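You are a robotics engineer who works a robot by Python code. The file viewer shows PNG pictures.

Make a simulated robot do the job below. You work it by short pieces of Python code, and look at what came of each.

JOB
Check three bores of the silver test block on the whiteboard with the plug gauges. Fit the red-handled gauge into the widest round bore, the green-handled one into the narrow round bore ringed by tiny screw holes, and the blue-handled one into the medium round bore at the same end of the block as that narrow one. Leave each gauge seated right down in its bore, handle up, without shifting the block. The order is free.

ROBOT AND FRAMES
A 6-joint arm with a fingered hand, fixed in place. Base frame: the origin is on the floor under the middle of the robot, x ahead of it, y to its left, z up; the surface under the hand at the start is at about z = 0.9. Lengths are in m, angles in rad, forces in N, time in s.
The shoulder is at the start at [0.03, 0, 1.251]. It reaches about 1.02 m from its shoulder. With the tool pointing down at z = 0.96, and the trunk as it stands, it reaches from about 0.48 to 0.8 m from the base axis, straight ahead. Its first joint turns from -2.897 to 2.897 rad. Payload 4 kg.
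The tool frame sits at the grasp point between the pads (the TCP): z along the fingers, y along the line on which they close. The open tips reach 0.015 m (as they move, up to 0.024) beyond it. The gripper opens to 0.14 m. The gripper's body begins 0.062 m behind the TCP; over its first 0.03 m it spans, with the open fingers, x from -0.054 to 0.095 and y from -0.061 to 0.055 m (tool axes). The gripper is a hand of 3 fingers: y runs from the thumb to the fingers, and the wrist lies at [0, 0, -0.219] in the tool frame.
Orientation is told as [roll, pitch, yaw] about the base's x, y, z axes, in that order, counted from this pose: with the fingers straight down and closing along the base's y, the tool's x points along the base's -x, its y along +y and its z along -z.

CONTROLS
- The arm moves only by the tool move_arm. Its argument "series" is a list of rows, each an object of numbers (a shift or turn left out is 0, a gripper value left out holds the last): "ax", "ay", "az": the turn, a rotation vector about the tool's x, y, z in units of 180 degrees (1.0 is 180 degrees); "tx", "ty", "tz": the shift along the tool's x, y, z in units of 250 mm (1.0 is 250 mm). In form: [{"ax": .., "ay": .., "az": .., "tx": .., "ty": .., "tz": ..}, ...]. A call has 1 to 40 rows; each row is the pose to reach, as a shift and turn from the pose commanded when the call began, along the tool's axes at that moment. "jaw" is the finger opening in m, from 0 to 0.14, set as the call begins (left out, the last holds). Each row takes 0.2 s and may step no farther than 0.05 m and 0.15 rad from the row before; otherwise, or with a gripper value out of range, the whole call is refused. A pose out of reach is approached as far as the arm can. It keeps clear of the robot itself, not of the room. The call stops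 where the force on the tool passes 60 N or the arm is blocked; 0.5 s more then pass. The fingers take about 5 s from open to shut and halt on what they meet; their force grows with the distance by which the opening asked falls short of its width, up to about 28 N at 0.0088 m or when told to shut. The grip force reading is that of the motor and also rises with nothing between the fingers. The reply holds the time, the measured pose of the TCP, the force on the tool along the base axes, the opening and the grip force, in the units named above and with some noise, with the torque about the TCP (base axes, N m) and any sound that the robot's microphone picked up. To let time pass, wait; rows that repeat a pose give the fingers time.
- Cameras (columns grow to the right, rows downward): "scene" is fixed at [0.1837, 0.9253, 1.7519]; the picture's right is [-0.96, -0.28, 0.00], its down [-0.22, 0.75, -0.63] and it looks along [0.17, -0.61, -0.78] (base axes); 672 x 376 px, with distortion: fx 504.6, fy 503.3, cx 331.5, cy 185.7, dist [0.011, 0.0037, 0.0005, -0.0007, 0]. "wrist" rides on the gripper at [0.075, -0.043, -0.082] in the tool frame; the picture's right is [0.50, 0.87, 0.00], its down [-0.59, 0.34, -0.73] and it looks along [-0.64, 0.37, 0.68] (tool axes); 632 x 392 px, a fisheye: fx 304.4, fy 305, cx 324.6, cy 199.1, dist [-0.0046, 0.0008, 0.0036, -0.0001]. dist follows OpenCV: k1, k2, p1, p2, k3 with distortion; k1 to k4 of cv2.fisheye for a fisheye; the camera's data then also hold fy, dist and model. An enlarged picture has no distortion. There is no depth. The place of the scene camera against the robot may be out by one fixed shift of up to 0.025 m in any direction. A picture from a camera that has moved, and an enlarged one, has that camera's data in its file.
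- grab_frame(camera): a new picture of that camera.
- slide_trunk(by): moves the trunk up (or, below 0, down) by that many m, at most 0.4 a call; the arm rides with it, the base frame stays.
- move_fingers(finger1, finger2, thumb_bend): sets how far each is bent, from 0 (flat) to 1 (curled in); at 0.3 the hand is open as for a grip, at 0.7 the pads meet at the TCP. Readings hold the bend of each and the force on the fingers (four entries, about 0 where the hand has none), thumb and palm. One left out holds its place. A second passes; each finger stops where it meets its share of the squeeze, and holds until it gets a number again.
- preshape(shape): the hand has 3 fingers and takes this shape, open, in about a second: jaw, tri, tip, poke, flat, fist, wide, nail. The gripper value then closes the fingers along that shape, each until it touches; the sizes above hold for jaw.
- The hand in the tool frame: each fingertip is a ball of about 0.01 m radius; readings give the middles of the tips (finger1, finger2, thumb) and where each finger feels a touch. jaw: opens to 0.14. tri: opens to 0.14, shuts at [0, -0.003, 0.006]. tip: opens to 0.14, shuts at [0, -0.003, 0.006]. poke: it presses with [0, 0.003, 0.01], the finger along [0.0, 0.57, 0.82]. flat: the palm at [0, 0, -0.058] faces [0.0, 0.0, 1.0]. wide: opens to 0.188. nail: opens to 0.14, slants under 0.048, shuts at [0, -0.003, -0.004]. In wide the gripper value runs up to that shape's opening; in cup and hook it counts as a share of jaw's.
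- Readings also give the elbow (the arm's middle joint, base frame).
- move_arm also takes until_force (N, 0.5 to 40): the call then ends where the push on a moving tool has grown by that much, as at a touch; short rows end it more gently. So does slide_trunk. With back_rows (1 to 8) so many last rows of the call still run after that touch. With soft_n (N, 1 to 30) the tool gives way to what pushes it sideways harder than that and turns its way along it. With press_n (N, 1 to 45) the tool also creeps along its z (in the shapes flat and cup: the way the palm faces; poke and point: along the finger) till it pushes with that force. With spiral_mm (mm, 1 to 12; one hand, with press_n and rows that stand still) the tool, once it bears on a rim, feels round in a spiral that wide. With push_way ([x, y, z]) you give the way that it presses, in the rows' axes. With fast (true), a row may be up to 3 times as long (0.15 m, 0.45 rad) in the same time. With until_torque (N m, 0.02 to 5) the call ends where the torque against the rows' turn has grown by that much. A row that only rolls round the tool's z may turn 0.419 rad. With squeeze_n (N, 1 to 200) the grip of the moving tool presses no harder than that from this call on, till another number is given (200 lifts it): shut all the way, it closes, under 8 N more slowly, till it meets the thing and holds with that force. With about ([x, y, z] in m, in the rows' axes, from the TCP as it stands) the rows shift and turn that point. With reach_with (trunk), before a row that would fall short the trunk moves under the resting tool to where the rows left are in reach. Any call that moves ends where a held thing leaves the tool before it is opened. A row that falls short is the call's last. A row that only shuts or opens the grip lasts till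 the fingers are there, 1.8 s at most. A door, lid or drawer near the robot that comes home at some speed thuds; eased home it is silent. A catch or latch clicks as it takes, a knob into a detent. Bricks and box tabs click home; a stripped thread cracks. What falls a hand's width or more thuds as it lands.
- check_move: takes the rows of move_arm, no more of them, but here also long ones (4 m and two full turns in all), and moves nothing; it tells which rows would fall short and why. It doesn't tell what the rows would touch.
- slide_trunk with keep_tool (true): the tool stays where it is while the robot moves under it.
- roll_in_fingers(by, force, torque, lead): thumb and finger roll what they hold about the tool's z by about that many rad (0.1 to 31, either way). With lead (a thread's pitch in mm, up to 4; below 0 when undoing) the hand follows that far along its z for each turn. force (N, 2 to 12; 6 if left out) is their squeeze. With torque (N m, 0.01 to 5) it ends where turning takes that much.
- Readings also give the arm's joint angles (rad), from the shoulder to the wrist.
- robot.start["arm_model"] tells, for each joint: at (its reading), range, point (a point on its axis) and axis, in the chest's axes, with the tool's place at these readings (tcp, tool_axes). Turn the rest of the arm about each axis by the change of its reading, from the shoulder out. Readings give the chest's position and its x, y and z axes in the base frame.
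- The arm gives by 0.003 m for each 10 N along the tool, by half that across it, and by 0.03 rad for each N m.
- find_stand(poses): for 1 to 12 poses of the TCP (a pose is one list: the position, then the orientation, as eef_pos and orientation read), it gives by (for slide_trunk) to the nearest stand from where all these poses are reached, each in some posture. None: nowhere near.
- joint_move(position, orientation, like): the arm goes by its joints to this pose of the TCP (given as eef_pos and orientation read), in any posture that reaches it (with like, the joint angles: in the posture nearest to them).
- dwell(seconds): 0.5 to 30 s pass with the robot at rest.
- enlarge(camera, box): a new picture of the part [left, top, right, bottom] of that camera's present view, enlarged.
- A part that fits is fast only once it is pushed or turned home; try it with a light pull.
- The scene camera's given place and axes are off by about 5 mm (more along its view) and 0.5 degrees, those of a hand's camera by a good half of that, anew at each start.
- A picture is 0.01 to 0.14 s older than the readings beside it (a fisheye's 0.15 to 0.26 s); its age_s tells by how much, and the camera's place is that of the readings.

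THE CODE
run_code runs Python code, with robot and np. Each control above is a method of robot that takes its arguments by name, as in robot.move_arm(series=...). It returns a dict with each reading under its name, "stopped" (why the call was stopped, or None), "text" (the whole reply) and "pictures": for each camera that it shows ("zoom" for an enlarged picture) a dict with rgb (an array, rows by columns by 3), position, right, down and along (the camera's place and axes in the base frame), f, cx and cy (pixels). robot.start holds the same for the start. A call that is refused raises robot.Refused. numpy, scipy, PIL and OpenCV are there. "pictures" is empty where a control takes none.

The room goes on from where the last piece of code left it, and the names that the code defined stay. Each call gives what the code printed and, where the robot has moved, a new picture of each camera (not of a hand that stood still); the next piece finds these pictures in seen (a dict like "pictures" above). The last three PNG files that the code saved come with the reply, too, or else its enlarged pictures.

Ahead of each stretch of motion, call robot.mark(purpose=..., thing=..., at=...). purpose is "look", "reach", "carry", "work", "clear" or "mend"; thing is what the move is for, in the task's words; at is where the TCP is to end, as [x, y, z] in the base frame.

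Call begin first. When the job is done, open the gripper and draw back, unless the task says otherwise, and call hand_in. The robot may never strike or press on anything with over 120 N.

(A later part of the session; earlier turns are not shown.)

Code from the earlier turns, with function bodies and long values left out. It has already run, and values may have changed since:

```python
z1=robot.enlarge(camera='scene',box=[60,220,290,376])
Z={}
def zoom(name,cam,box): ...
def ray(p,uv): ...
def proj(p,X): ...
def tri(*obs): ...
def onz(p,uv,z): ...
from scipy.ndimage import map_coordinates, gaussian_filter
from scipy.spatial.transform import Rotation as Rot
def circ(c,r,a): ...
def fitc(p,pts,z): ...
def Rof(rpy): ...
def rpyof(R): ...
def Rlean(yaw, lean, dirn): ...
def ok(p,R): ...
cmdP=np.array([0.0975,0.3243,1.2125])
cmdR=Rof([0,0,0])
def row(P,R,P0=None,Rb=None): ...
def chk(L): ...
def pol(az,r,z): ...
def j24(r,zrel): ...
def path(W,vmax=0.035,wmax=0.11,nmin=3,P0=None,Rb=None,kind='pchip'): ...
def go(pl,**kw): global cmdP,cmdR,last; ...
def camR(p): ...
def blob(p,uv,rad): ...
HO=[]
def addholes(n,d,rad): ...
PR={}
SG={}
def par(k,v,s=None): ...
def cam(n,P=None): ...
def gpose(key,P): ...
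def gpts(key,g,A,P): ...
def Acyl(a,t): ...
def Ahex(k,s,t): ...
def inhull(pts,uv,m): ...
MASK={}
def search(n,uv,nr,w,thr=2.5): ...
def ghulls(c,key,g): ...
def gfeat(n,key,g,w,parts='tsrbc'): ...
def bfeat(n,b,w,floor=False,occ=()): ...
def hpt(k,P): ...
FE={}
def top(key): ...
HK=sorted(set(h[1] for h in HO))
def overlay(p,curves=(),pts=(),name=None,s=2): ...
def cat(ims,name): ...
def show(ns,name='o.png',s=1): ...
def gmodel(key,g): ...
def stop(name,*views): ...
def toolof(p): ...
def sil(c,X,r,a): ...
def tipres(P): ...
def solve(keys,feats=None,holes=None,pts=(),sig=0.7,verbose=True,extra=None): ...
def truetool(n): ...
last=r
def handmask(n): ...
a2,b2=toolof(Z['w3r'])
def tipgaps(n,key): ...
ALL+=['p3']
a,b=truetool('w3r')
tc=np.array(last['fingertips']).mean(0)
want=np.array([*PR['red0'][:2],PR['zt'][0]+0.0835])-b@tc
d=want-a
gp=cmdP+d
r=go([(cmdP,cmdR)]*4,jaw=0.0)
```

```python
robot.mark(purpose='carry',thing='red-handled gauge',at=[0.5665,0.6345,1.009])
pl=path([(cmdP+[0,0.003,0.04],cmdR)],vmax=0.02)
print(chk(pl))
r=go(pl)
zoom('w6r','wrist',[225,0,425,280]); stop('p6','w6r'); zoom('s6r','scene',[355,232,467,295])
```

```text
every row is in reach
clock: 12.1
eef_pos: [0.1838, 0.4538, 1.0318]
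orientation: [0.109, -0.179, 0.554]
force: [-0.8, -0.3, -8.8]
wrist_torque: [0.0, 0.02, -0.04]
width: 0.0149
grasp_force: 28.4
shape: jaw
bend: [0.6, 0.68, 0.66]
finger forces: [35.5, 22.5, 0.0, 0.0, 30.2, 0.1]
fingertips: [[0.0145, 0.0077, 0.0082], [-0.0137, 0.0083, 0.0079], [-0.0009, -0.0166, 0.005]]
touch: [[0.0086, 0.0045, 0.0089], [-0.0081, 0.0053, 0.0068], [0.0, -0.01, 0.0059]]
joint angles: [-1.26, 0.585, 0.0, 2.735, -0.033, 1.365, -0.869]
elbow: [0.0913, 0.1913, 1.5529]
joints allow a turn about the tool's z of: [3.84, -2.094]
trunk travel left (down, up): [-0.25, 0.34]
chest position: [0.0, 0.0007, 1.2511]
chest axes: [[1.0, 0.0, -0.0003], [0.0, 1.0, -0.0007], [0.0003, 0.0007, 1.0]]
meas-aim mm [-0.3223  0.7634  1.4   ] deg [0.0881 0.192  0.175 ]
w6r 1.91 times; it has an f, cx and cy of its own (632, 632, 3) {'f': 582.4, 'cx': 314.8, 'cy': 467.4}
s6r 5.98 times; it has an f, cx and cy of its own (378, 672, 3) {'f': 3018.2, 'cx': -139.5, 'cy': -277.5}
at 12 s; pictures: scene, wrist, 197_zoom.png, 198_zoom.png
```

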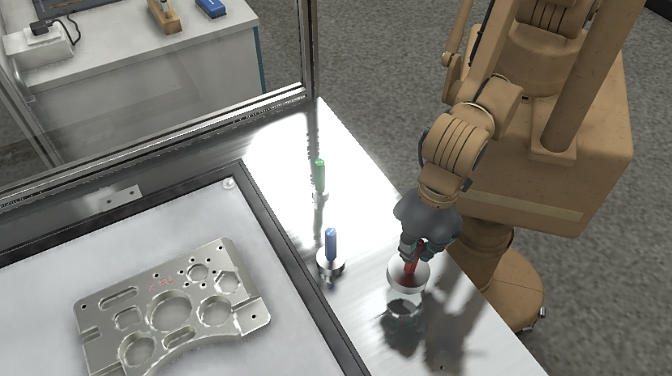

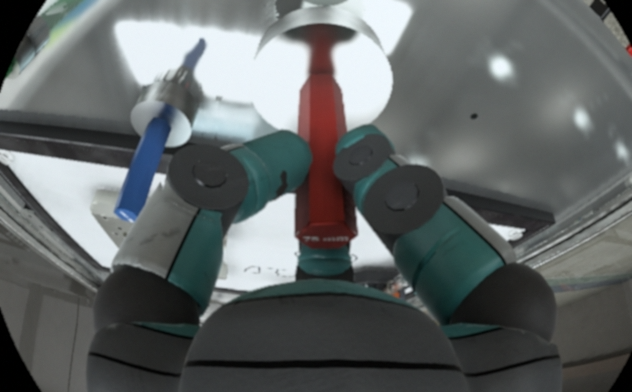

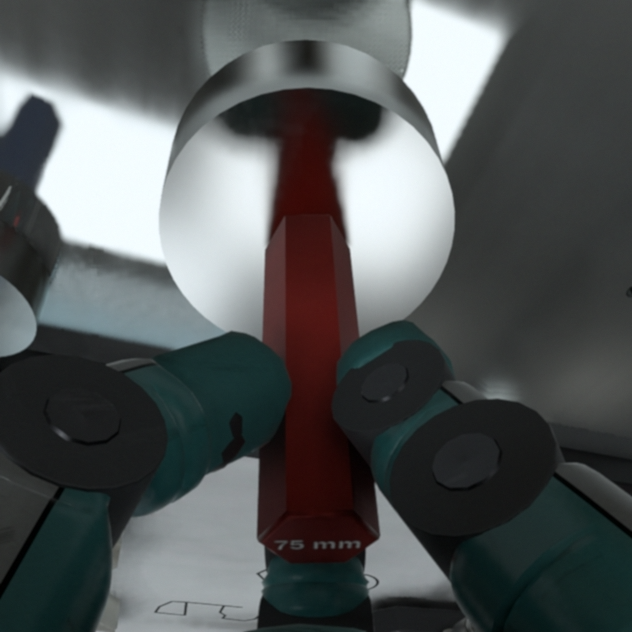

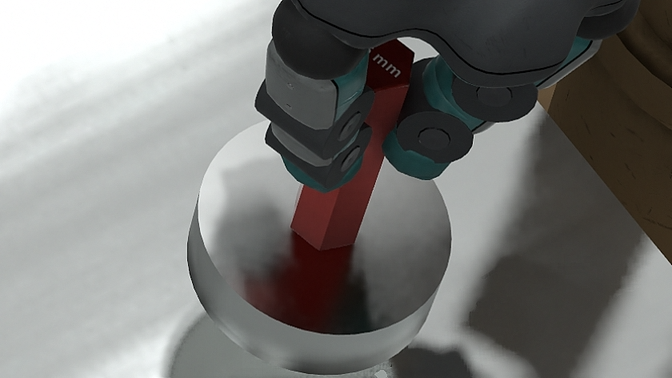

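```python
FM=[[(0,352),(150,352),(232,328),(270,345),(292,385),(282,425),(160,510),(0,632)],[(330,400),(340,355),(400,318),(440,335),(632,480),(632,632),(500,632),(345,440)]]
MASK['w6r']=FM; MASK['w5r']=FM
MASK['s6r']=[[(255,105),(275,0),(370,40),(375,100),(362,172),(325,195),(285,170)],[(382,150),(425,60),(540,70),(530,115),(430,182),(400,175)],[(300,0),(600,0),(500,80),(400,42)]]
def fitg(key,g,views,init=None,pts=(),ws=(14,9,5,3),parts='tsrbc',store=False):
    if init is not None: par(key,init)
    if pts:
        SG[key]=(PR[key].copy(),np.array([.01,.01,.001,.1,.1,.01])); solve([key],feats=[],holes=[],pts=pts,verbose=False); del SG[key]
    for w in ws:
        F=[gfeat(n,key,g,w,parts) for n in views]; solve([key],feats=F,holes=[],verbose=w==ws[-1],sig=max(0.7,w/4))
    for f in F: TMP[f[0],g]=f
    return F
TMP={}
def show(ns,name='o.png',s=1):
    ims=[]
    for n in ns:
        F=[f for f in {**FE,**TMP}.values() if f[0]==n and len(f[2])]
        ims.append(overlay(cam(n),[f[1](PR) for f in F],[f[2] for f in F],None,s))
    cat(ims,name)
def intool(key,n):
    a,b=truetool(n); o,R=gpose(key,PR); return b.T@(o-a),b.T@R
def rep(key,n):
    o,R=gpose(key,PR); ot,Rt=intool(key,n)
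    print(key,'bottom',o*1000,'axis lean x,y deg',np.degrees(R[:2,2]),'| in tool',ot*1000,np.degrees(Rt[:2,2]),'rel lean',np.degrees(np.arccos(-Rt[2,2])).round(2))
fitg('red5','red',['w5r'],[0.1835,0.450,0.901,0,0,-0.486]); rep('red5','w5r')
fitg('red6','red',['w6r'],[0.189,0.459,0.9415,0.06,-0.05,-0.486]); rep('red6','w6r')
fitg('red6s','red',['s6r'],PR['red6']); rep('red6s','w6r')
show(['w6r','s6r'],'o1.png',1.5)
```

```text
red5 [ 183.43  450.84  901.9    -1.98    2.02 -496.24] +- [ 0.07  0.08  0.11  2.5   1.74 35.06]
rms 0.375 141
red5 bottom [183.4258 450.8369 901.899 ] axis lean x,y deg [0.1159 0.1134] | in tool [13.8914 -9.2938 86.1919] [-10.0091   6.2128] rel lean 11.87
red6 [ 188.42  457.02  944.03   40.97  -53.11 -507.6 ] +- [ 0.06  0.07  0.13  2.58  1.77 32.61]
rms 0.318 136
red6 bottom [188.4196 457.0218 944.0311] axis lean x,y deg [-3.0409 -2.3457] | in tool [ 9.0268 -8.6257 87.0888] [-6.4465  5.7028] rel lean 8.64
red6s [ 188.54  456.81  941.97   35.29  -49.71 -490.02] +- [ 0.07  0.64  1.09  5.26  1.87 26.37]
rms 0.298 115
red6s bottom [188.5445 456.8099 941.9742] axis lean x,y deg [-2.8466 -2.0206] | in tool [ 9.3984 -9.0872 89.0738] [-6.7809  5.873 ] rel lean 9.01
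at 12 s; pictures: o1.png
```

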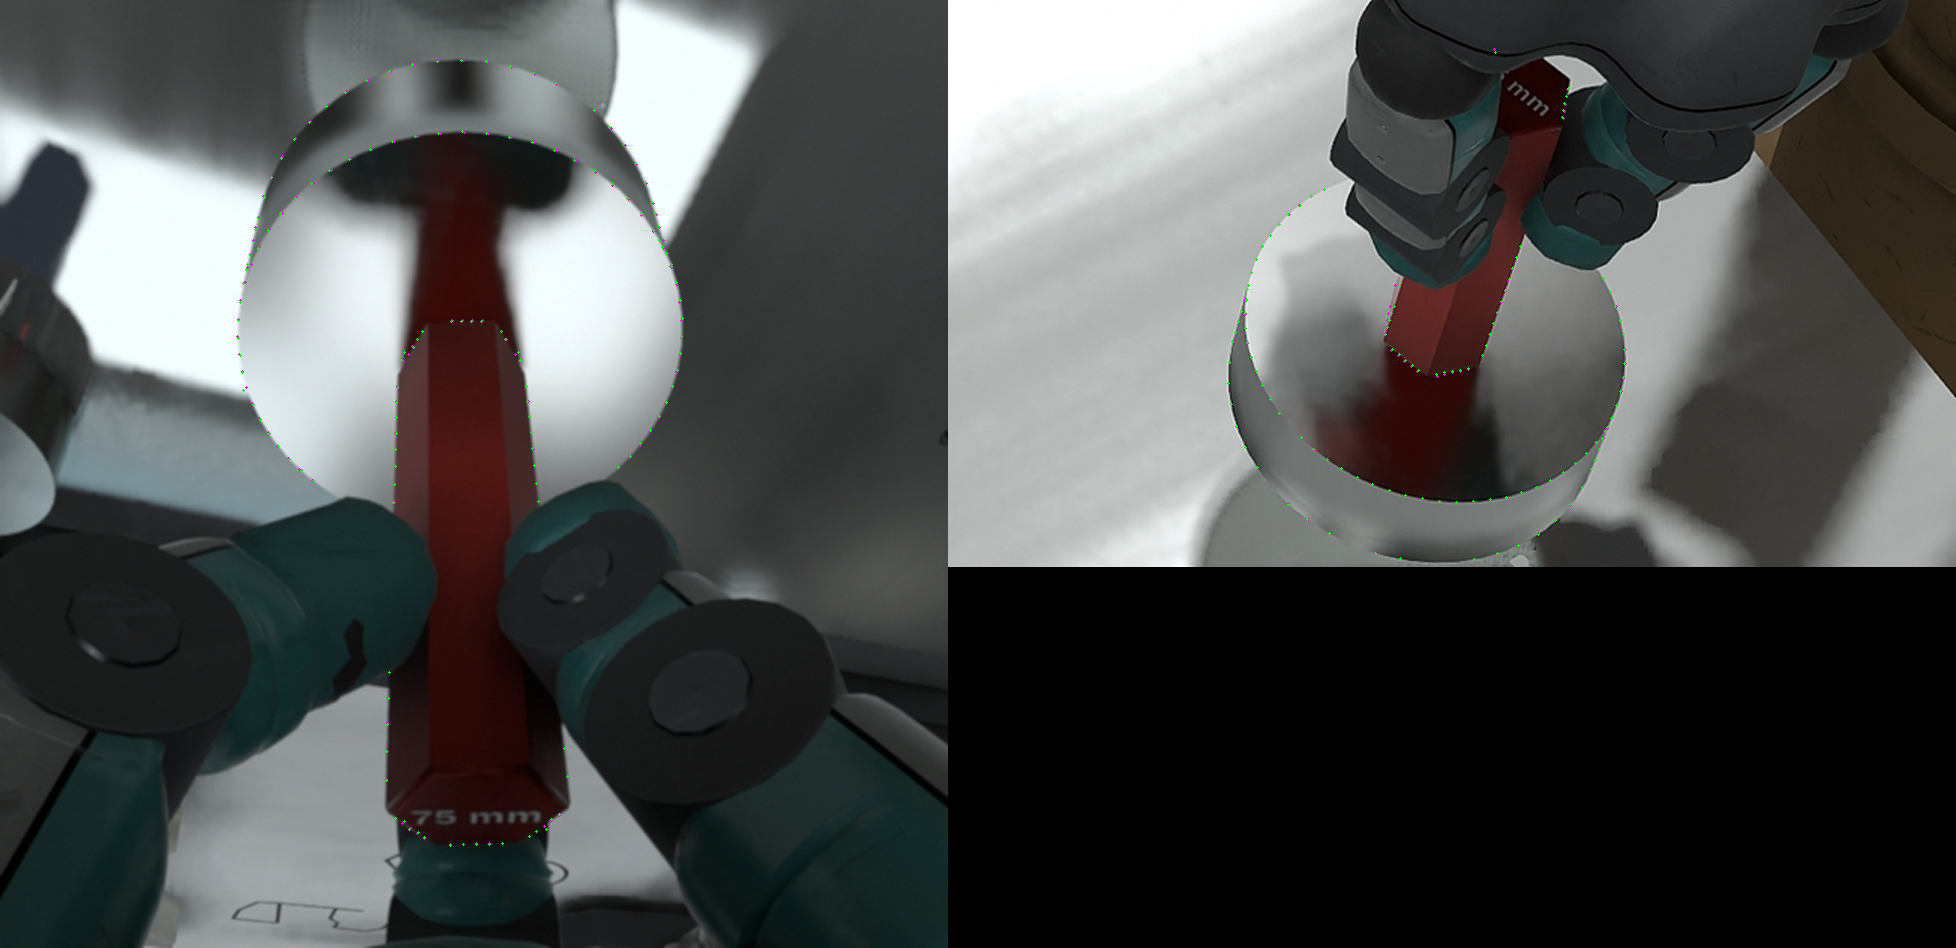

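```python
r=robot.dwell(seconds=1.0); last=r; print(r['text'])
zoom('w7r','wrist',[225,0,425,280]); stop('p7','w7r'); MASK['w7r']=FM
fitg('red7','red',['w7r'],PR['red6']); rep('red6','w6r'); rep('red7','w7r')
show(['w7r'],'o1.png',1)
```

```text
clock: 13.1
eef_pos: [0.1837, 0.4539, 1.0316]
orientation: [0.109, -0.179, 0.554]
force: [-0.6, -0.3, -9.2]
mean force: [-0.03, -0.01, -9.15]
wrist_torque: [-0.02, 0.03, 0.01]
width: 0.0149
grasp_force: 27.9
shape: jaw
bend: [0.6, 0.68, 0.66]
finger forces: [35.4, 22.1, 0.0, 0.0, 30.3, 0.0]
fingertips: [[0.0145, 0.0077, 0.0082], [-0.0137, 0.0083, 0.0079], [-0.0009, -0.0166, 0.005]]
touch: [[0.0085, 0.0053, 0.008], [-0.0082, 0.0053, 0.0069], [-0.0003, -0.0097, 0.0057]]
joint angles: [-1.26, 0.585, 0.0, 2.737, -0.033, 1.365, -0.869]
elbow: [0.0913, 0.1913, 1.5529]
trunk travel left (down, up): [-0.25, 0.34]
chest position: [-0.0001, 0.0008, 1.2511]
chest axes: [[1.0, 0.0, -0.0003], [0.0, 1.0, -0.0007], [0.0003, 0.0007, 1.0]]
w7r 1.91 times; it has an f, cx and cy of its own (632, 632, 3) {'f': 582.4, 'cx': 314.8, 'cy': 467.4}
red7 [ 188.37  456.78  943.91   35.89  -53.15 -505.82] +- [ 0.06  0.08  0.13  2.59  1.79 33.14]
rms 0.317 136
red6 bottom [188.4196 457.0218 944.0311] axis lean x,y deg [-3.0409 -2.3457] | in tool [ 9.0268 -8.6257 87.0888] [-6.4465  5.7028] rel lean 8.64
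red7 bottom [188.3723 456.7784 943.9125] axis lean x,y deg [-3.0434 -2.0547] | in tool [ 9.2062 -8.9645 87.0698] [-6.6106  5.9564] rel lean 8.93
at 13 s; pictures: scene, wrist, o1.png
```

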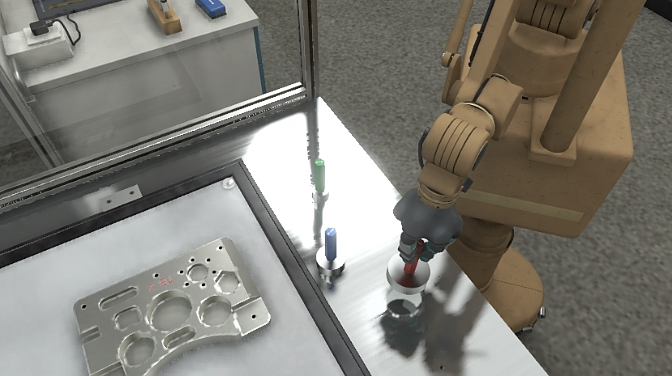

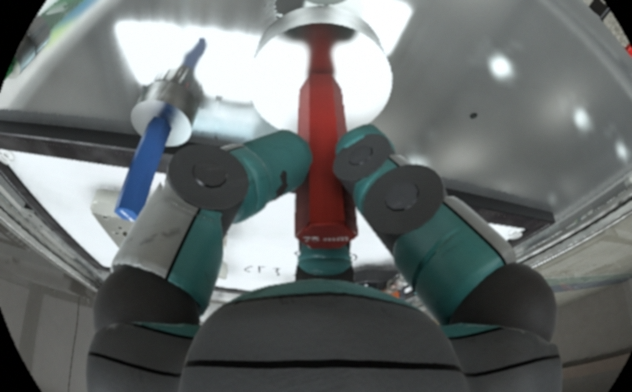

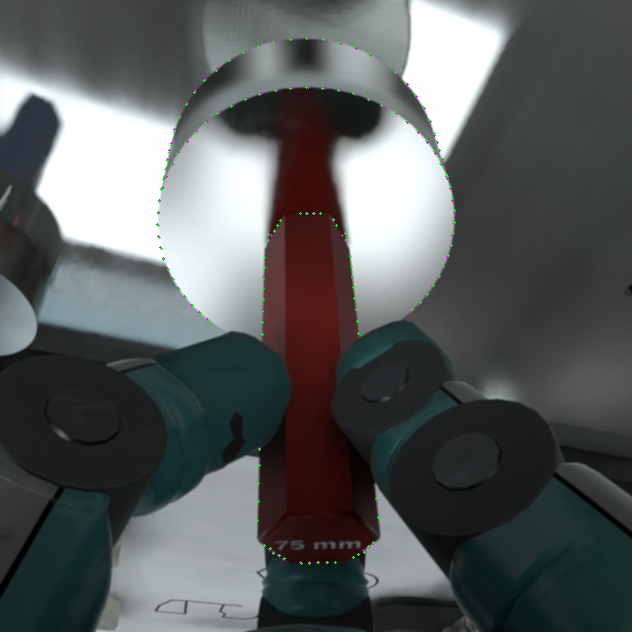

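```python
zoom('s7blk','scene',[160,245,260,301])
for k,uv in dict(hc=(405,18),h1=(363,181.5),h4=(144,180)).items(): print(k,blob(Z['s7blk'],uv,18)-blob(Z['s_small'],uv,18))
Rh=Rlean(5,11.3,49.7); u=np.array([np.cos(np.radians(49.7)),np.sin(np.radians(49.7)),0])
Ph=np.array([*PR['b_big'][:2],1.046])-u*0.005
pl=path([([0.30,0.545,1.06],Rlean(23,11.8,58)),([0.47,0.606,1.06],Rlean(11,11.5,52)),(Ph,Rh)],vmax=0.028)
pl+=[pl[-1]]*2
t=chk(pl);print(len(pl),t,chk([(Ph,Rh),(Ph+u*0.005-[0,0,0.04],Rh)]))
assert t.startswith('every')
r=go(pl)
```

```text
s7blk 6.73 times; it has an f, cx and cy of its own (378, 672, 3) {'f': 3397.1, 'cx': 1152.1, 'cy': -399.5}
hc [0.002  0.0015]
h1 [-0.0019  0.0056]
h4 [-0.0008 -0.0019]
20 every row is in reach every row is in reach
clock: 18.3
eef_pos: [0.5637, 0.6323, 1.0458]
orientation: [0.142, -0.138, 0.082]
force: [-0.5, -0.3, -8.5]
mean force: [0.13, -0.1, -9.0]
wrist_torque: [-0.02, 0.02, 0.01]
width: 0.0151
grasp_force: 28.1
shape: jaw
bend: [0.6, 0.68, 0.66]
finger forces: [34.5, 22.9, 0.0, 0.0, 31.1, 0.0]
fingertips: [[0.0145, 0.0077, 0.0082], [-0.0137, 0.0083, 0.0079], [-0.0009, -0.0166, 0.005]]
touch: [[0.0088, 0.0046, 0.0086], [-0.0081, 0.0052, 0.0073], [-0.0003, -0.0108, 0.006]]
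joint angles: [-0.869, 1.346, 0.0, 1.784, 0.002, 1.372, -0.792]
elbow: [0.2586, 0.2728, 1.3336]
joints allow a turn about the tool's z of: [3.665, -2.094]
trunk travel left (down, up): [-0.25, 0.34]
chest position: [0.0009, 0.0017, 1.2508]
chest axes: [[1.0, 0.0, -0.0008], [0.0, 1.0, -0.001], [0.0008, 0.001, 1.0]]
meas-aim mm [-0.3187  0.7396 -0.2   ] deg [0.1257 0.1096 0.2778]
at 18 s; pictures: scene, wrist, 203_zoom.png
```

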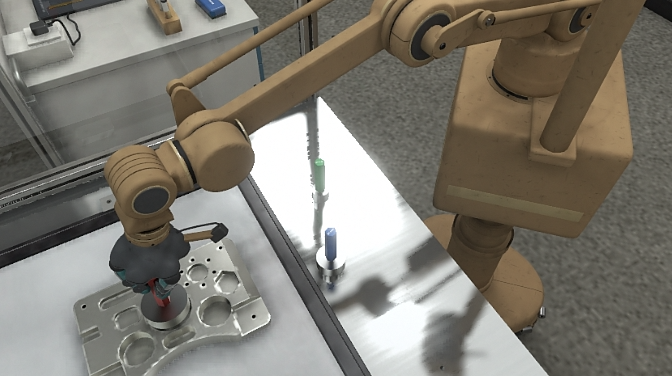

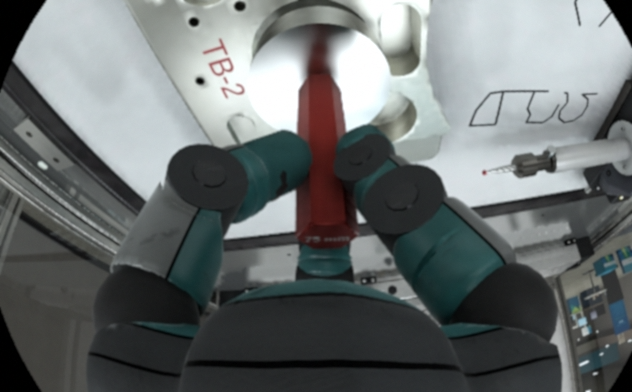

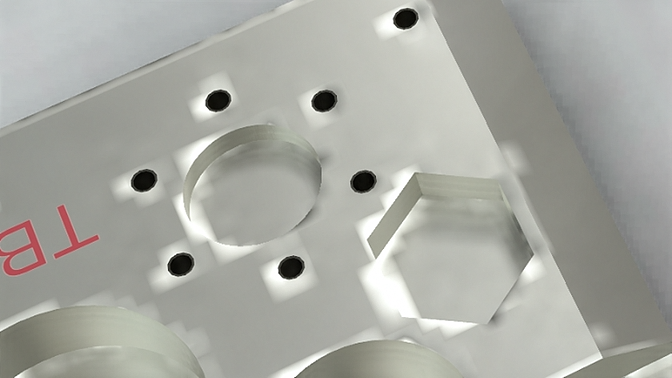

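```python
zoom('w8r','wrist',[225,0,425,280]); zoom('w8z','wrist',[175,0,415,150]); stop('p8','w8r','w8z'); MASK['w8r']=FM
zoom('s8r','scene',[110,275,222,338])
```

```text
w8r 1.91 times; it has an f, cx and cy of its own (632, 632, 3) {'f': 582.4, 'cx': 314.8, 'cy': 467.4}
w8z 2.07 times; it has an f, cx and cy of its own (632, 632, 3) {'f': 629.2, 'cx': 404.1, 'cy': 635.6}
s8r 5.98 times; it has an f, cx and cy of its own (378, 672, 3) {'f': 3018.2, 'cx': 1322.5, 'cy': -533.6}
at 18 s; pictures: 208_zoom.png, 209_zoom.png, 210_zoom.png
```

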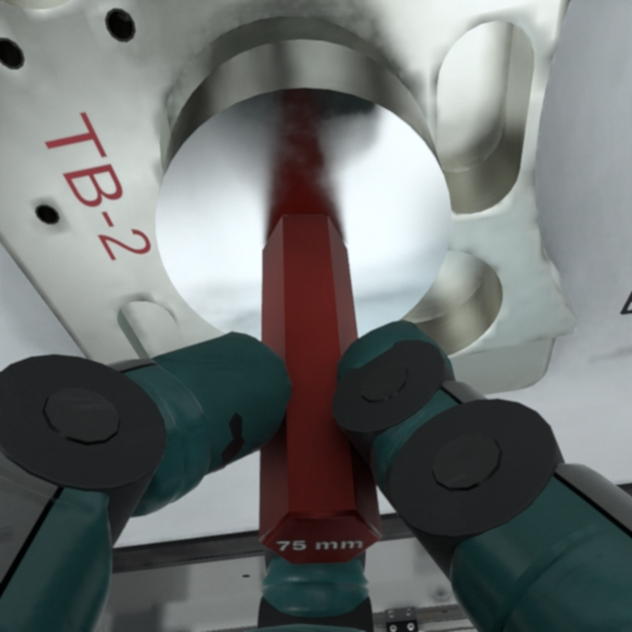

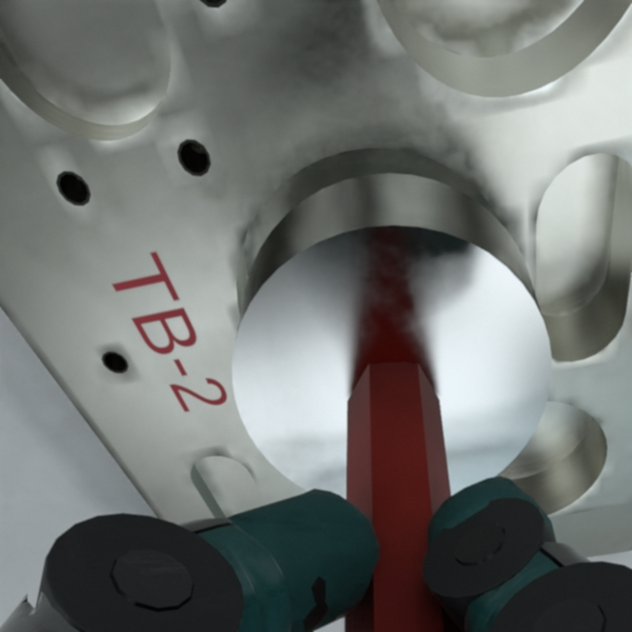

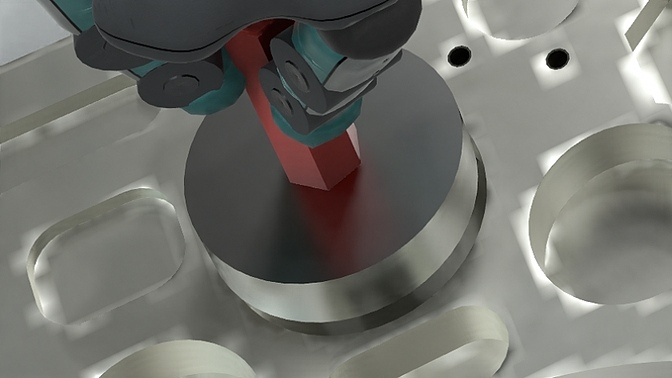

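```python
Z['s_all']=z1['pictures']['zoom']
addholes('s_all',dict(ht=(290,134),hf=(117,209),hc=(444,67),hs=(525,234)),8)
addholes('w1blk',dict(ht=(105,387)),12)
addholes('w8z',dict(ht=(115,362),h4=(73,188),h5=(194,157)),26)
addholes('s8r',dict(h5=(459,56),h6=(557,58)),18)
par('ht',onz(cam('s_all'),(290,134),PR['zb'][0])[:2]); HK.append('ht'); ALL+=['ht','p8']
MASK['w8z']=[[(0,630),(50,530),(110,512),(315,487),(360,505),(380,550),(350,632)],[(422,570),(432,515),(490,475),(540,490),(632,590),(632,632),(460,632)]]
MASK['s8r']=[[(70,45),(100,0),(240,0),(228,45),(247,92),(205,117),(145,103)],[(258,75),(295,20),(420,0),(400,65),(345,132),(312,150),(275,125)],[(100,0),(340,0),(290,20),(190,55)]]
SG['p8']=(np.zeros(6),np.array([.001]*3+[.003]*3))
solve(['p8'],feats=[],holes=[h for h in HO if h[0]=='w8z'])
def fromtool(ot,Rt,n):
    a,b=truetool(n); o=a+b@ot; R=b@Rt; z=R[:,2]; ax=np.cross([0,0,1],z); ax*=np.arcsin(np.linalg.norm(ax))/max(1e-12,np.linalg.norm(ax))
    return [*o,ax[0],ax[1],Rot.from_matrix(Rot.from_rotvec(ax).as_matrix().T@R).as_rotvec()[2]]
fitg('red8','red',['w8r'],fromtool(*intool('red7','w7r'),'w8r')); rep('red8','w8r')
fitg('red8s','red',['s8r'],PR['red8']); rep('red8s','w8r')
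ALL+=['red8']
for w in(5,3):
    for n in('w8r','w8z','s8r'): FE[n,'red']=gfeat(n,'red8','red',w); TMP.pop((n,'red'),None)
    for b in('big','med','small','far'): FE['w8z',b]=bfeat('w8z',b,w,occ=[('red8','red')])
    for b in('med','small'): FE['w8z',b,'f']=bfeat('w8z',b,w,True)
    solve(ALL,verbose=[k for k in ALL if k not in HK] if w==3 else False)
rep('red8','w8r'); print('offset',(PR['red8'][:2]-PR['b_big'][:2])*1000,'height',(PR['red8'][2]-PR['zb'])*1000)
show(['w8z','s8r'],'o1.png',1.5)
```

```text
p8 [ 1.72 -0.52  0.48 -0.96  0.71  2.42] +- [0.44 0.54 0.4  2.47 1.95 2.31]
rms 0.701 12
red8 [ 565.93  637.5   956.25   31.37  -26.7  -976.68] +- [ 0.07  0.07  0.12  1.91  2.41 29.52]
rms 0.348 135
red8 bottom [565.9308 637.4958 956.246 ] axis lean x,y deg [-1.5294 -1.7967] | in tool [ 8.6089 -9.5617 87.029 ] [-6.1605  6.4056] rel lean 8.92
red8s [ 565.84  637.74  957.11   33.28  -30.36 -976.03] +- [ 0.5   0.37  1.04  4.16  4.37 44.71]
rms 0.323 112
red8s bottom [565.8421 637.7383 957.112 ] axis lean x,y deg [-1.739  -1.9063] | in tool [ 8.559  -9.1927 86.2056] [-5.9435  6.317 ] rel lean 8.71
scene [-6.07 -2.46  5.34 -0.46 -3.74  2.  ] +- [1.06 1.01 1.32 0.49 1.22 1.38]
wrist [-0.33  2.87  4.57 -0.63 -0.3   2.49] +- [0.33 0.66 0.95 1.1  1.74 1.26]
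p0 [ 0.09 -0.02 -0.25 -0.23 -0.09 -0.38] +- [0.42 0.28 0.39 1.05 1.13 0.99]
p1 [ 1.07 -0.64 -1.71  0.16 -2.21 -0.56] +- [0.42 0.41 0.37 1.11 1.18 0.99]
red0 [ 183.27  449.99 -488.11] +- [0.4  0.65 7.07]
blue0 [375.63 406.91 109.7 ] +- [ 0.51  0.77 11.98]
green0 [400.79 294.62 511.53] +- [ 0.6   0.82 10.13]
H [108.11] +- [0.17]
zb [942.88] +- [0.91]
zt [901.28] +- [0.93]
hp [23.86] +- [0.07]
hexR [10.95] +- [0.02]
r_red [37.44] +- [0.05]
r_blue [27.98] +- [0.04]
r_green [18.46] +- [0.03]
b_big [567.22 634.37  37.41] +- [0.74 1.03 0.06]
b_med [491.83 613.15  27.91] +- [0.65 0.93 0.05]
b_small [552.84 554.09  18.39] +- [0.69 0.99 0.04]
b_far [586.19 709.08  27.9 ] +- [0.82 1.09 0.05]
d_big [22.89] +- [0.14]
d_med [22.86] +- [0.13]
d_small [7.84] +- [0.13]
p2 [-3.05  0.12 -0.    7.7  -0.72 -4.09] +- [0.17 0.18 0.15 1.08 1.18 0.96]
blue1 [333.68 446.17 122.18] +- [ 0.47  0.74 17.47]
rtip [11.11] +- [0.21]
ztip [0.06] +- [0.87]
p3 [ 0.08  0.07  0.06 -0.11  0.17  0.09] +- [0.18 0.19 0.16 1.26 1.31 1.15]
p8 [ 0.53 -0.55  0.32 -0.4   1.73  3.47] +- [0.8  0.45 0.51 1.5  1.53 1.29]
red8 [ 566.05  636.47  956.39   33.83  -26.67 -977.01] +- [ 0.74  1.03  0.92  1.54  1.93 19.82]
rms 0.368 3712
red8 bottom [566.0514 636.473  956.3938] axis lean x,y deg [-1.5278 -1.9374] | in tool [ 8.824  -9.6367 86.7866] [-6.0815  6.3219] rel lean 8.81
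offset [-1.1701  2.1016] height [13.5154]
at 18 s; pictures: o1.png
```

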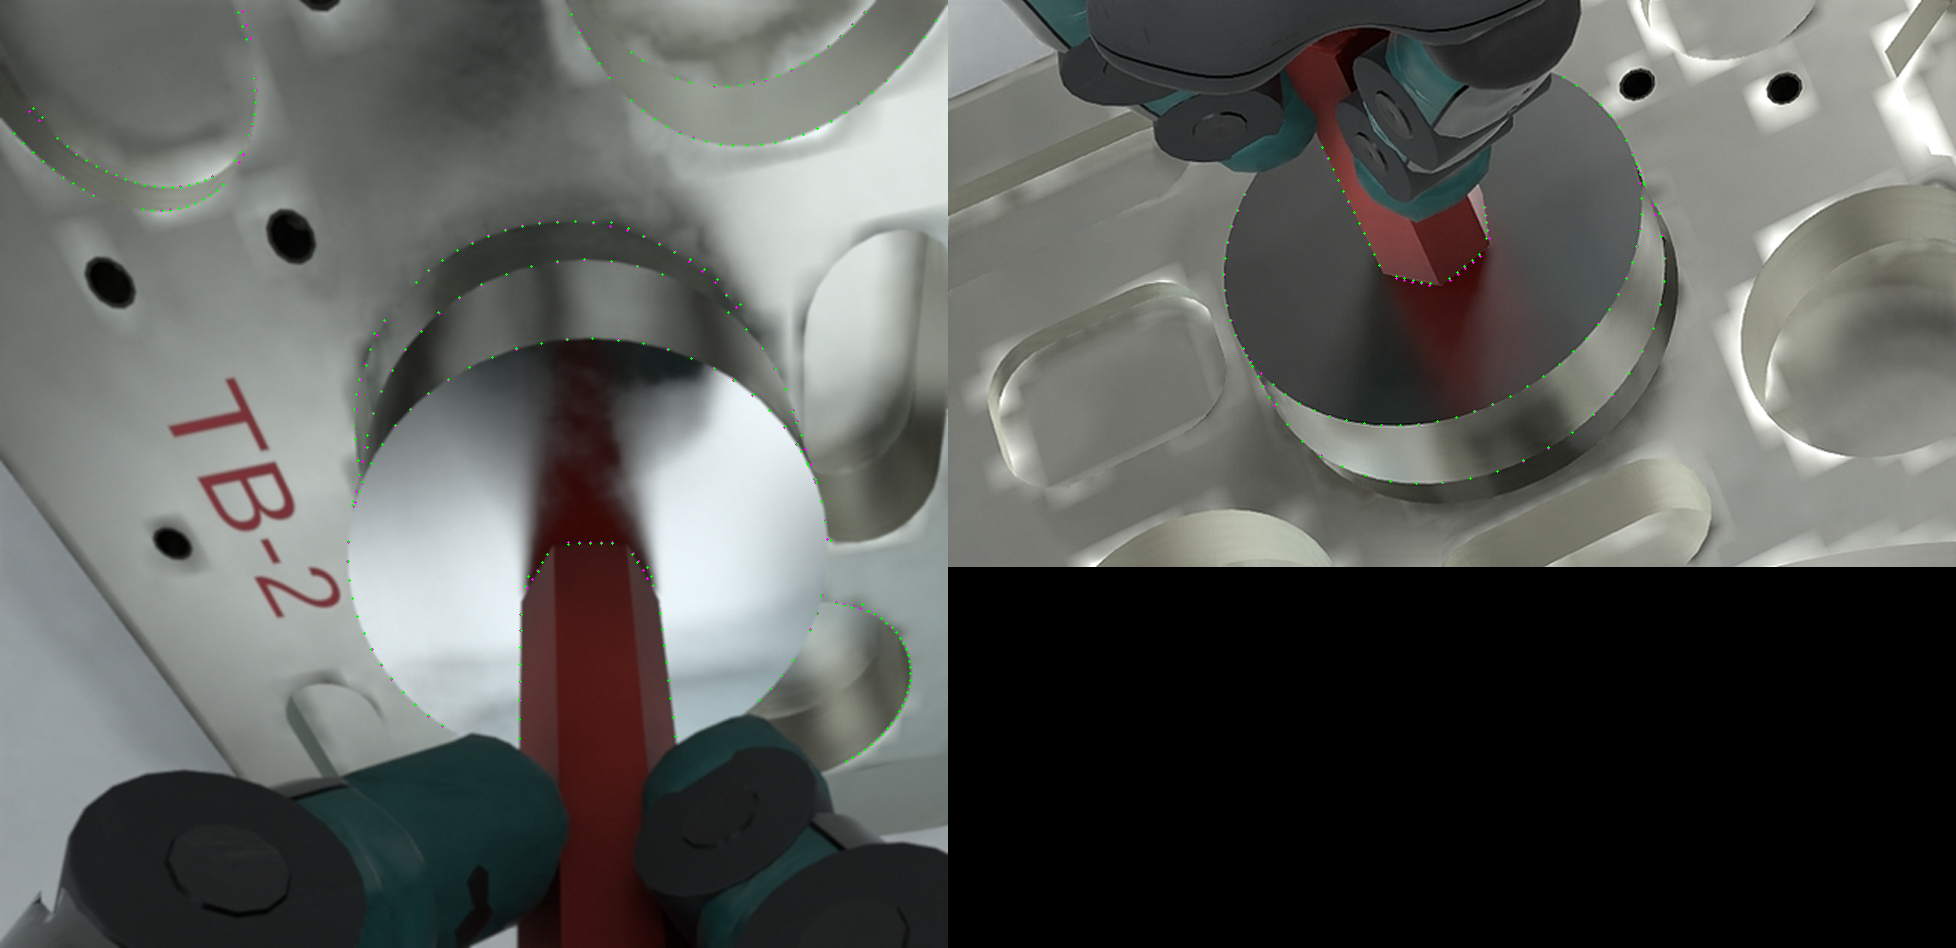

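```python
cnt=[8]
def localfit(g,b,prev,sbox,wbox=[175,0,415,150],wmask=None,smask=None,others=(),showit=True):
    cnt[0]+=1;i=cnt[0]; wr,wz,sr,p,key=f'w{i}r',f'w{i}z',f's{i}r',f'p{i}',f'{g}{i}'
    for n,c_,bx in((wr,'wrist',[225,0,425,280]),(wz,'wrist',wbox),(sr,'scene',sbox)):
        Z[n]=robot.enlarge(camera=c_,box=bx)['pictures']['zoom']
    stop(p,wr,wz); SG[p]=(np.zeros(6),np.array([.001]*3+[.003]*3)); PR[p]=PR[f'p{prev}'].copy()
    MASK[wr]=MASK[f'w{prev}r'];MASK[wz]=MASK[f'w{prev}z']
    a0=truetool(f'w{prev}r')[0];a1=truetool(wr)[0]; d=proj(cam(sr),a1)[0]-proj(cam(f's{prev}r'),a0)[0]
    MASK[sr]=[np.array(m)+d for m in MASK[f's{prev}r']]
    hs=[]
    for n,k,uv in HO:
        if n==f'w{prev}z':
            q=proj(cam(wz),hpt(k,PR))[0]
            if 28<q[0]<604 and 28<q[1]<604: hs.append((wz,k,blob(Z[wz],q,27)))
    HO.extend(hs)
    for n,k,uv in list(HO):
        if n==f's{prev}r':
            q=proj(cam(sr),hpt(k,PR))[0]; q2=blob(Z[sr],q,18); print('block hole',k,'off px',(q2-q).round(2))
            if np.linalg.norm(q2-q)<0.5: HO.append((sr,k,q2))
    solve([p],feats=[],holes=hs,verbose=False)
    par(key,fromtool(*intool(f'{g}{prev}',f'w{prev}r'),wr))
    for w in(14,8): solve([key],feats=[gfeat(wr,key,g,w)],holes=[],verbose=False,sig=w/4)
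    for w in(5,3):
        F={(n,g):gfeat(n,key,g,w) for n in(wr,wz,sr)}
        for bb in('big','med','small','far'): F[wz,bb]=bfeat(wz,bb,w,occ=[(key,g)]+list(others))
        solve([key,p],feats=list(F.values()),holes=hs,verbose=w==3)
    TMP.update(F); rep(key,wr)
    print('OFFSET',(PR[key][:2]-PR['b_'+b][:2])*1000,'height',(PR[key][2]-PR['zb'])*1000)
    a,bb=truetool(wr); print('true tool - cmd',(a-cmdP)*1000,np.degrees(Rot.from_matrix(bb@cmdR.T).as_rotvec()))
    if showit: show([wz,sr],'o1.png',1.4)
    return i
def retarget(key,b,h,rv=(0,0,0),dxy=(0,0)):
    o=PR[key][:3]; Q=Rot.from_rotvec(rv).as_matrix()
    tgt=np.array([PR['b_'+b][0]+dxy[0],PR['b_'+b][1]+dxy[1],PR['zb'][0]+h])
    return tgt+Q@(cmdP-o),Q@cmdR
lax=np.array([u[1],-u[0],0])
P,R=retarget('red8','big',0.003,-lax*np.radians(0.6))
print((P-cmdP)*1000)
pl=path([(P,R)],vmax=0.008); r=go(pl+[pl[-1]]*2)
i=localfit('red','big',8,[110,275,222,338])
```

```text
[  1.7772  -1.3857 -10.4673]
clock: 20.0
eef_pos: [0.5653, 0.6311, 1.0359]
orientation: [0.129, -0.13, 0.085]
force: [0.0, -0.2, -8.6]
mean force: [-0.38, 0.06, -9.33]
wrist_torque: [-0.02, 0.01, 0.03]
width: 0.0151
grasp_force: 28.0
shape: jaw
bend: [0.6, 0.68, 0.66]
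finger forces: [34.5, 23.0, 0.0, 0.1, 30.9, 0.1]
fingertips: [[0.0145, 0.0077, 0.0082], [-0.0137, 0.0083, 0.0079], [-0.0009, -0.0166, 0.005]]
touch: [[0.0089, 0.005, 0.0093], [-0.0078, 0.0047, 0.0074], [0.0001, -0.0107, 0.0065]]
joint angles: [-0.866, 1.374, 0.0, 1.782, 0.0, 1.386, -0.796]
elbow: [0.262, 0.273, 1.322]
joints allow a turn about the tool's z of: [3.665, -2.094]
trunk travel left (down, up): [-0.25, 0.34]
chest position: [0.0009, 0.0017, 1.2508]
chest axes: [[1.0, 0.0, -0.0009], [0.0, 1.0, -0.001], [0.0009, 0.001, 1.0]]
meas-aim mm [-0.4958  0.9253  0.3673] deg [-0.1884  0.1201  0.3491]
block hole h5 off px [-0.12  0.02]
block hole h6 off px [-0.07 -0.01]
red9 [ 566.59  633.04  947.1    21.51  -20.66 -984.68] +- [ 0.06  0.05  0.11  1.4   1.84 20.69]
p9 [ 1.29 -1.46  0.59  1.21 -0.83 -0.03] +- [0.22 0.24 0.11 1.37 0.97 0.81]
rms 0.368 469
red9 bottom [566.5922 633.0371 947.0956] axis lean x,y deg [-1.1835 -1.2325] | in tool [ 8.7433 -9.4762 86.949 ] [-6.0998  6.2642] rel lean 8.78
OFFSET [-0.6292 -1.3343] height [4.2172]
true tool - cmd [-1.6227  0.7784 -0.5953] [-0.1342  0.1797  0.201 ]
at 20 s; pictures: scene, wrist, o1.png
```

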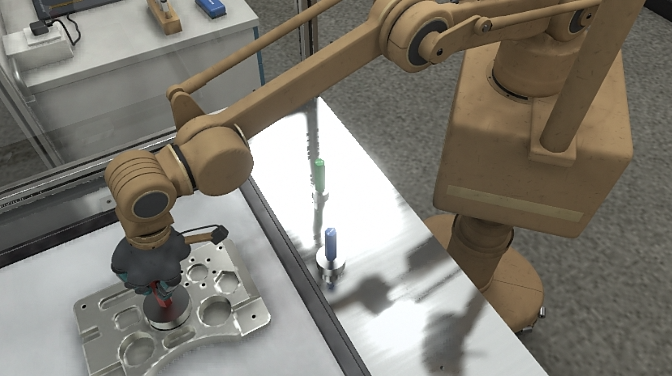

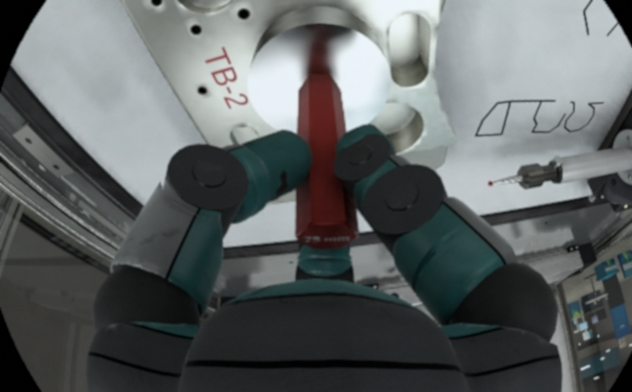

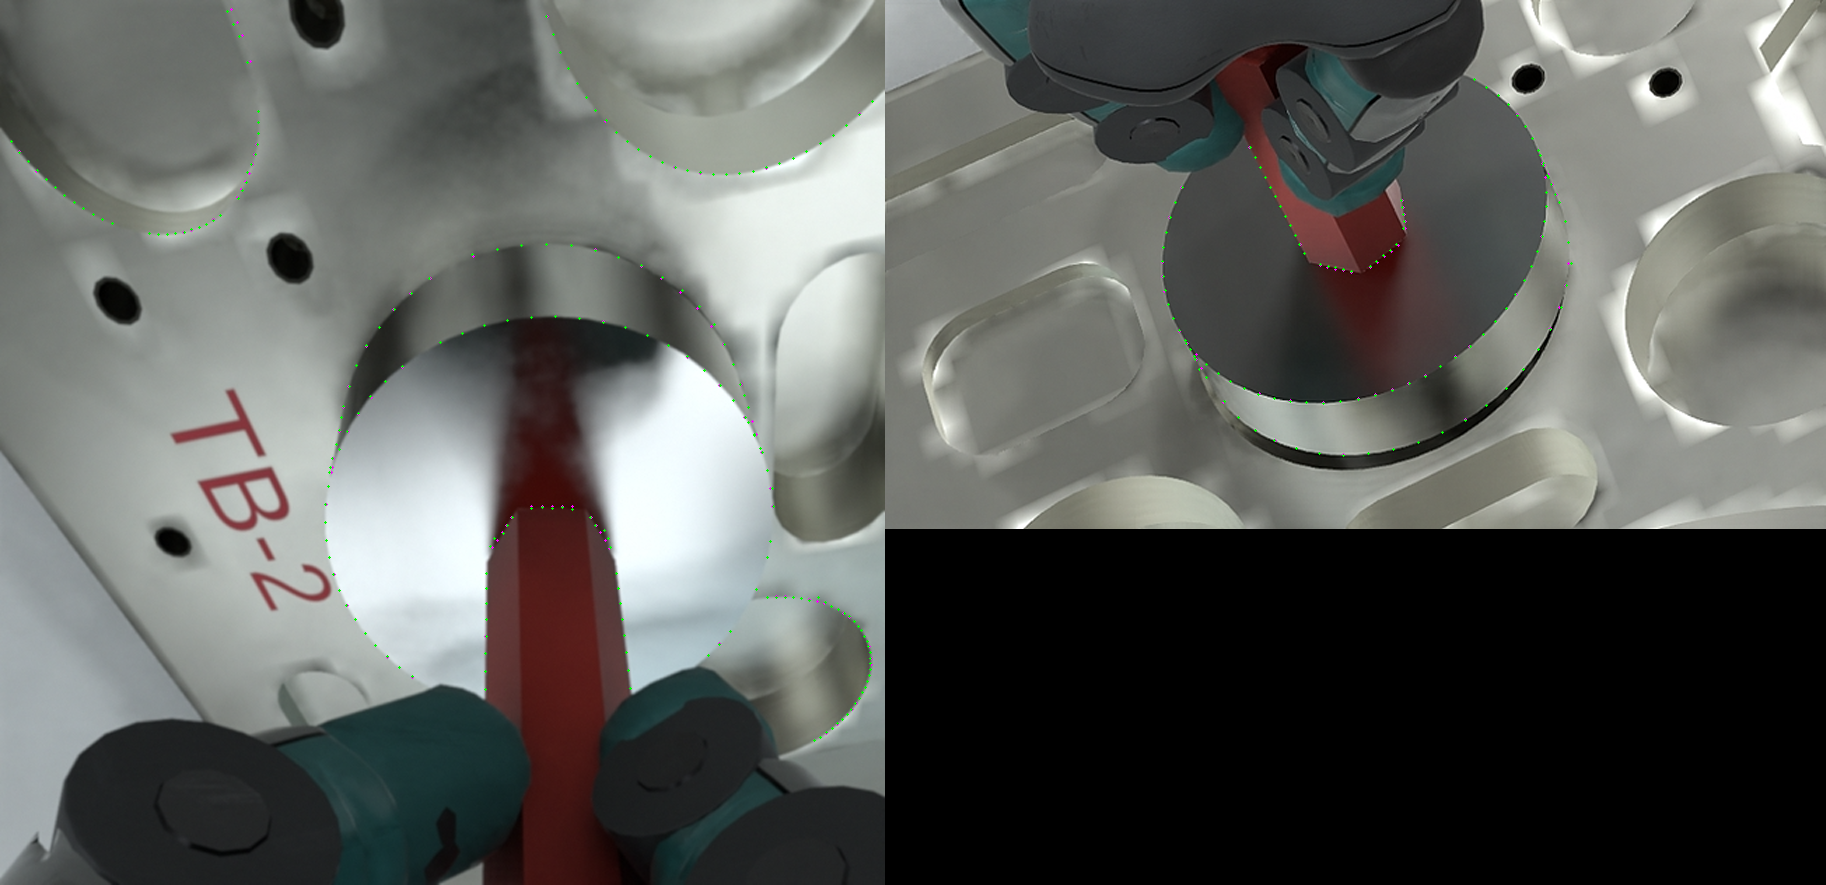

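```python
robot.mark(purpose='work',thing='red-handled gauge into the widest round bore',at=[0.568,0.6335,1.008])
d=np.array([0.00063,0.00133,0])
pl=[(cmdP+d*a+[0,0,-z],cmdR) for a,z in((0.7,0.0008),(1,0.0018),(1,0.003),(1,0.0042),(1,0.0054),(1,0.0064),(1,0.0064),(1,0.0064))]
r=go(pl,until_force=8)
i=localfit('red','big',i,[110,275,222,338])
```

```text
clock: 22.1
eef_pos: [0.5662, 0.6317, 1.0296]
orientation: [0.129, -0.13, 0.085]
force: [-0.7, -0.1, -9.0]
mean force: [0.06, -0.28, -8.92]
wrist_torque: [-0.03, -0.04, 0.0]
width: 0.0151
grasp_force: 27.9
shape: jaw
bend: [0.6, 0.68, 0.66]
finger forces: [34.3, 22.5, 0.0, 0.1, 31.0, 0.1]
fingertips: [[0.0145, 0.0077, 0.0082], [-0.0137, 0.0083, 0.0079], [-0.0009, -0.0166, 0.005]]
touch: [[0.009, 0.0044, 0.0094], [-0.0089, 0.005, 0.0071], [-0.0002, -0.0101, 0.0057]]
joint angles: [-0.867, 1.391, 0.0, 1.78, 0.0, 1.386, -0.794]
elbow: [0.2638, 0.2722, 1.3153]
joints allow a turn about the tool's z of: [3.665, -2.094]
trunk travel left (down, up): [-0.25, 0.34]
chest position: [0.0009, 0.0017, 1.2508]
chest axes: [[1.0, 0.0, -0.0009], [0.0, 1.0, -0.001], [0.0009, 0.001, 1.0]]
meas-aim mm [-0.2258  0.1953  0.4673] deg [-0.1884  0.1201  0.3491]
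block hole h5 off px [-0.12  0.02]
block hole h6 off px [-0.07 -0.01]
red10 [ 567.28  634.43  941.88   20.31  -25.13 -990.47] +- [ 0.07  0.05  0.12  1.54  1.99 18.55]
p10 [ 0.94 -0.27 -0.37  0.46  0.45 -0.52] +- [0.22 0.25 0.11 1.45 0.99 0.85]
rms 0.435 459
red10 bottom [567.2825 634.4282 941.8836] axis lean x,y deg [-1.4398 -1.1635] | in tool [ 8.5094 -9.5707 86.913 ] [-5.899  6.326] rel lean 8.68
OFFSET [0.0611 0.0568] height [-0.9949]
true tool - cmd [-1.8755  0.9592  0.5378] [-0.1603  0.1299  0.1879]
at 22 s; pictures: scene, wrist, o1.png
```

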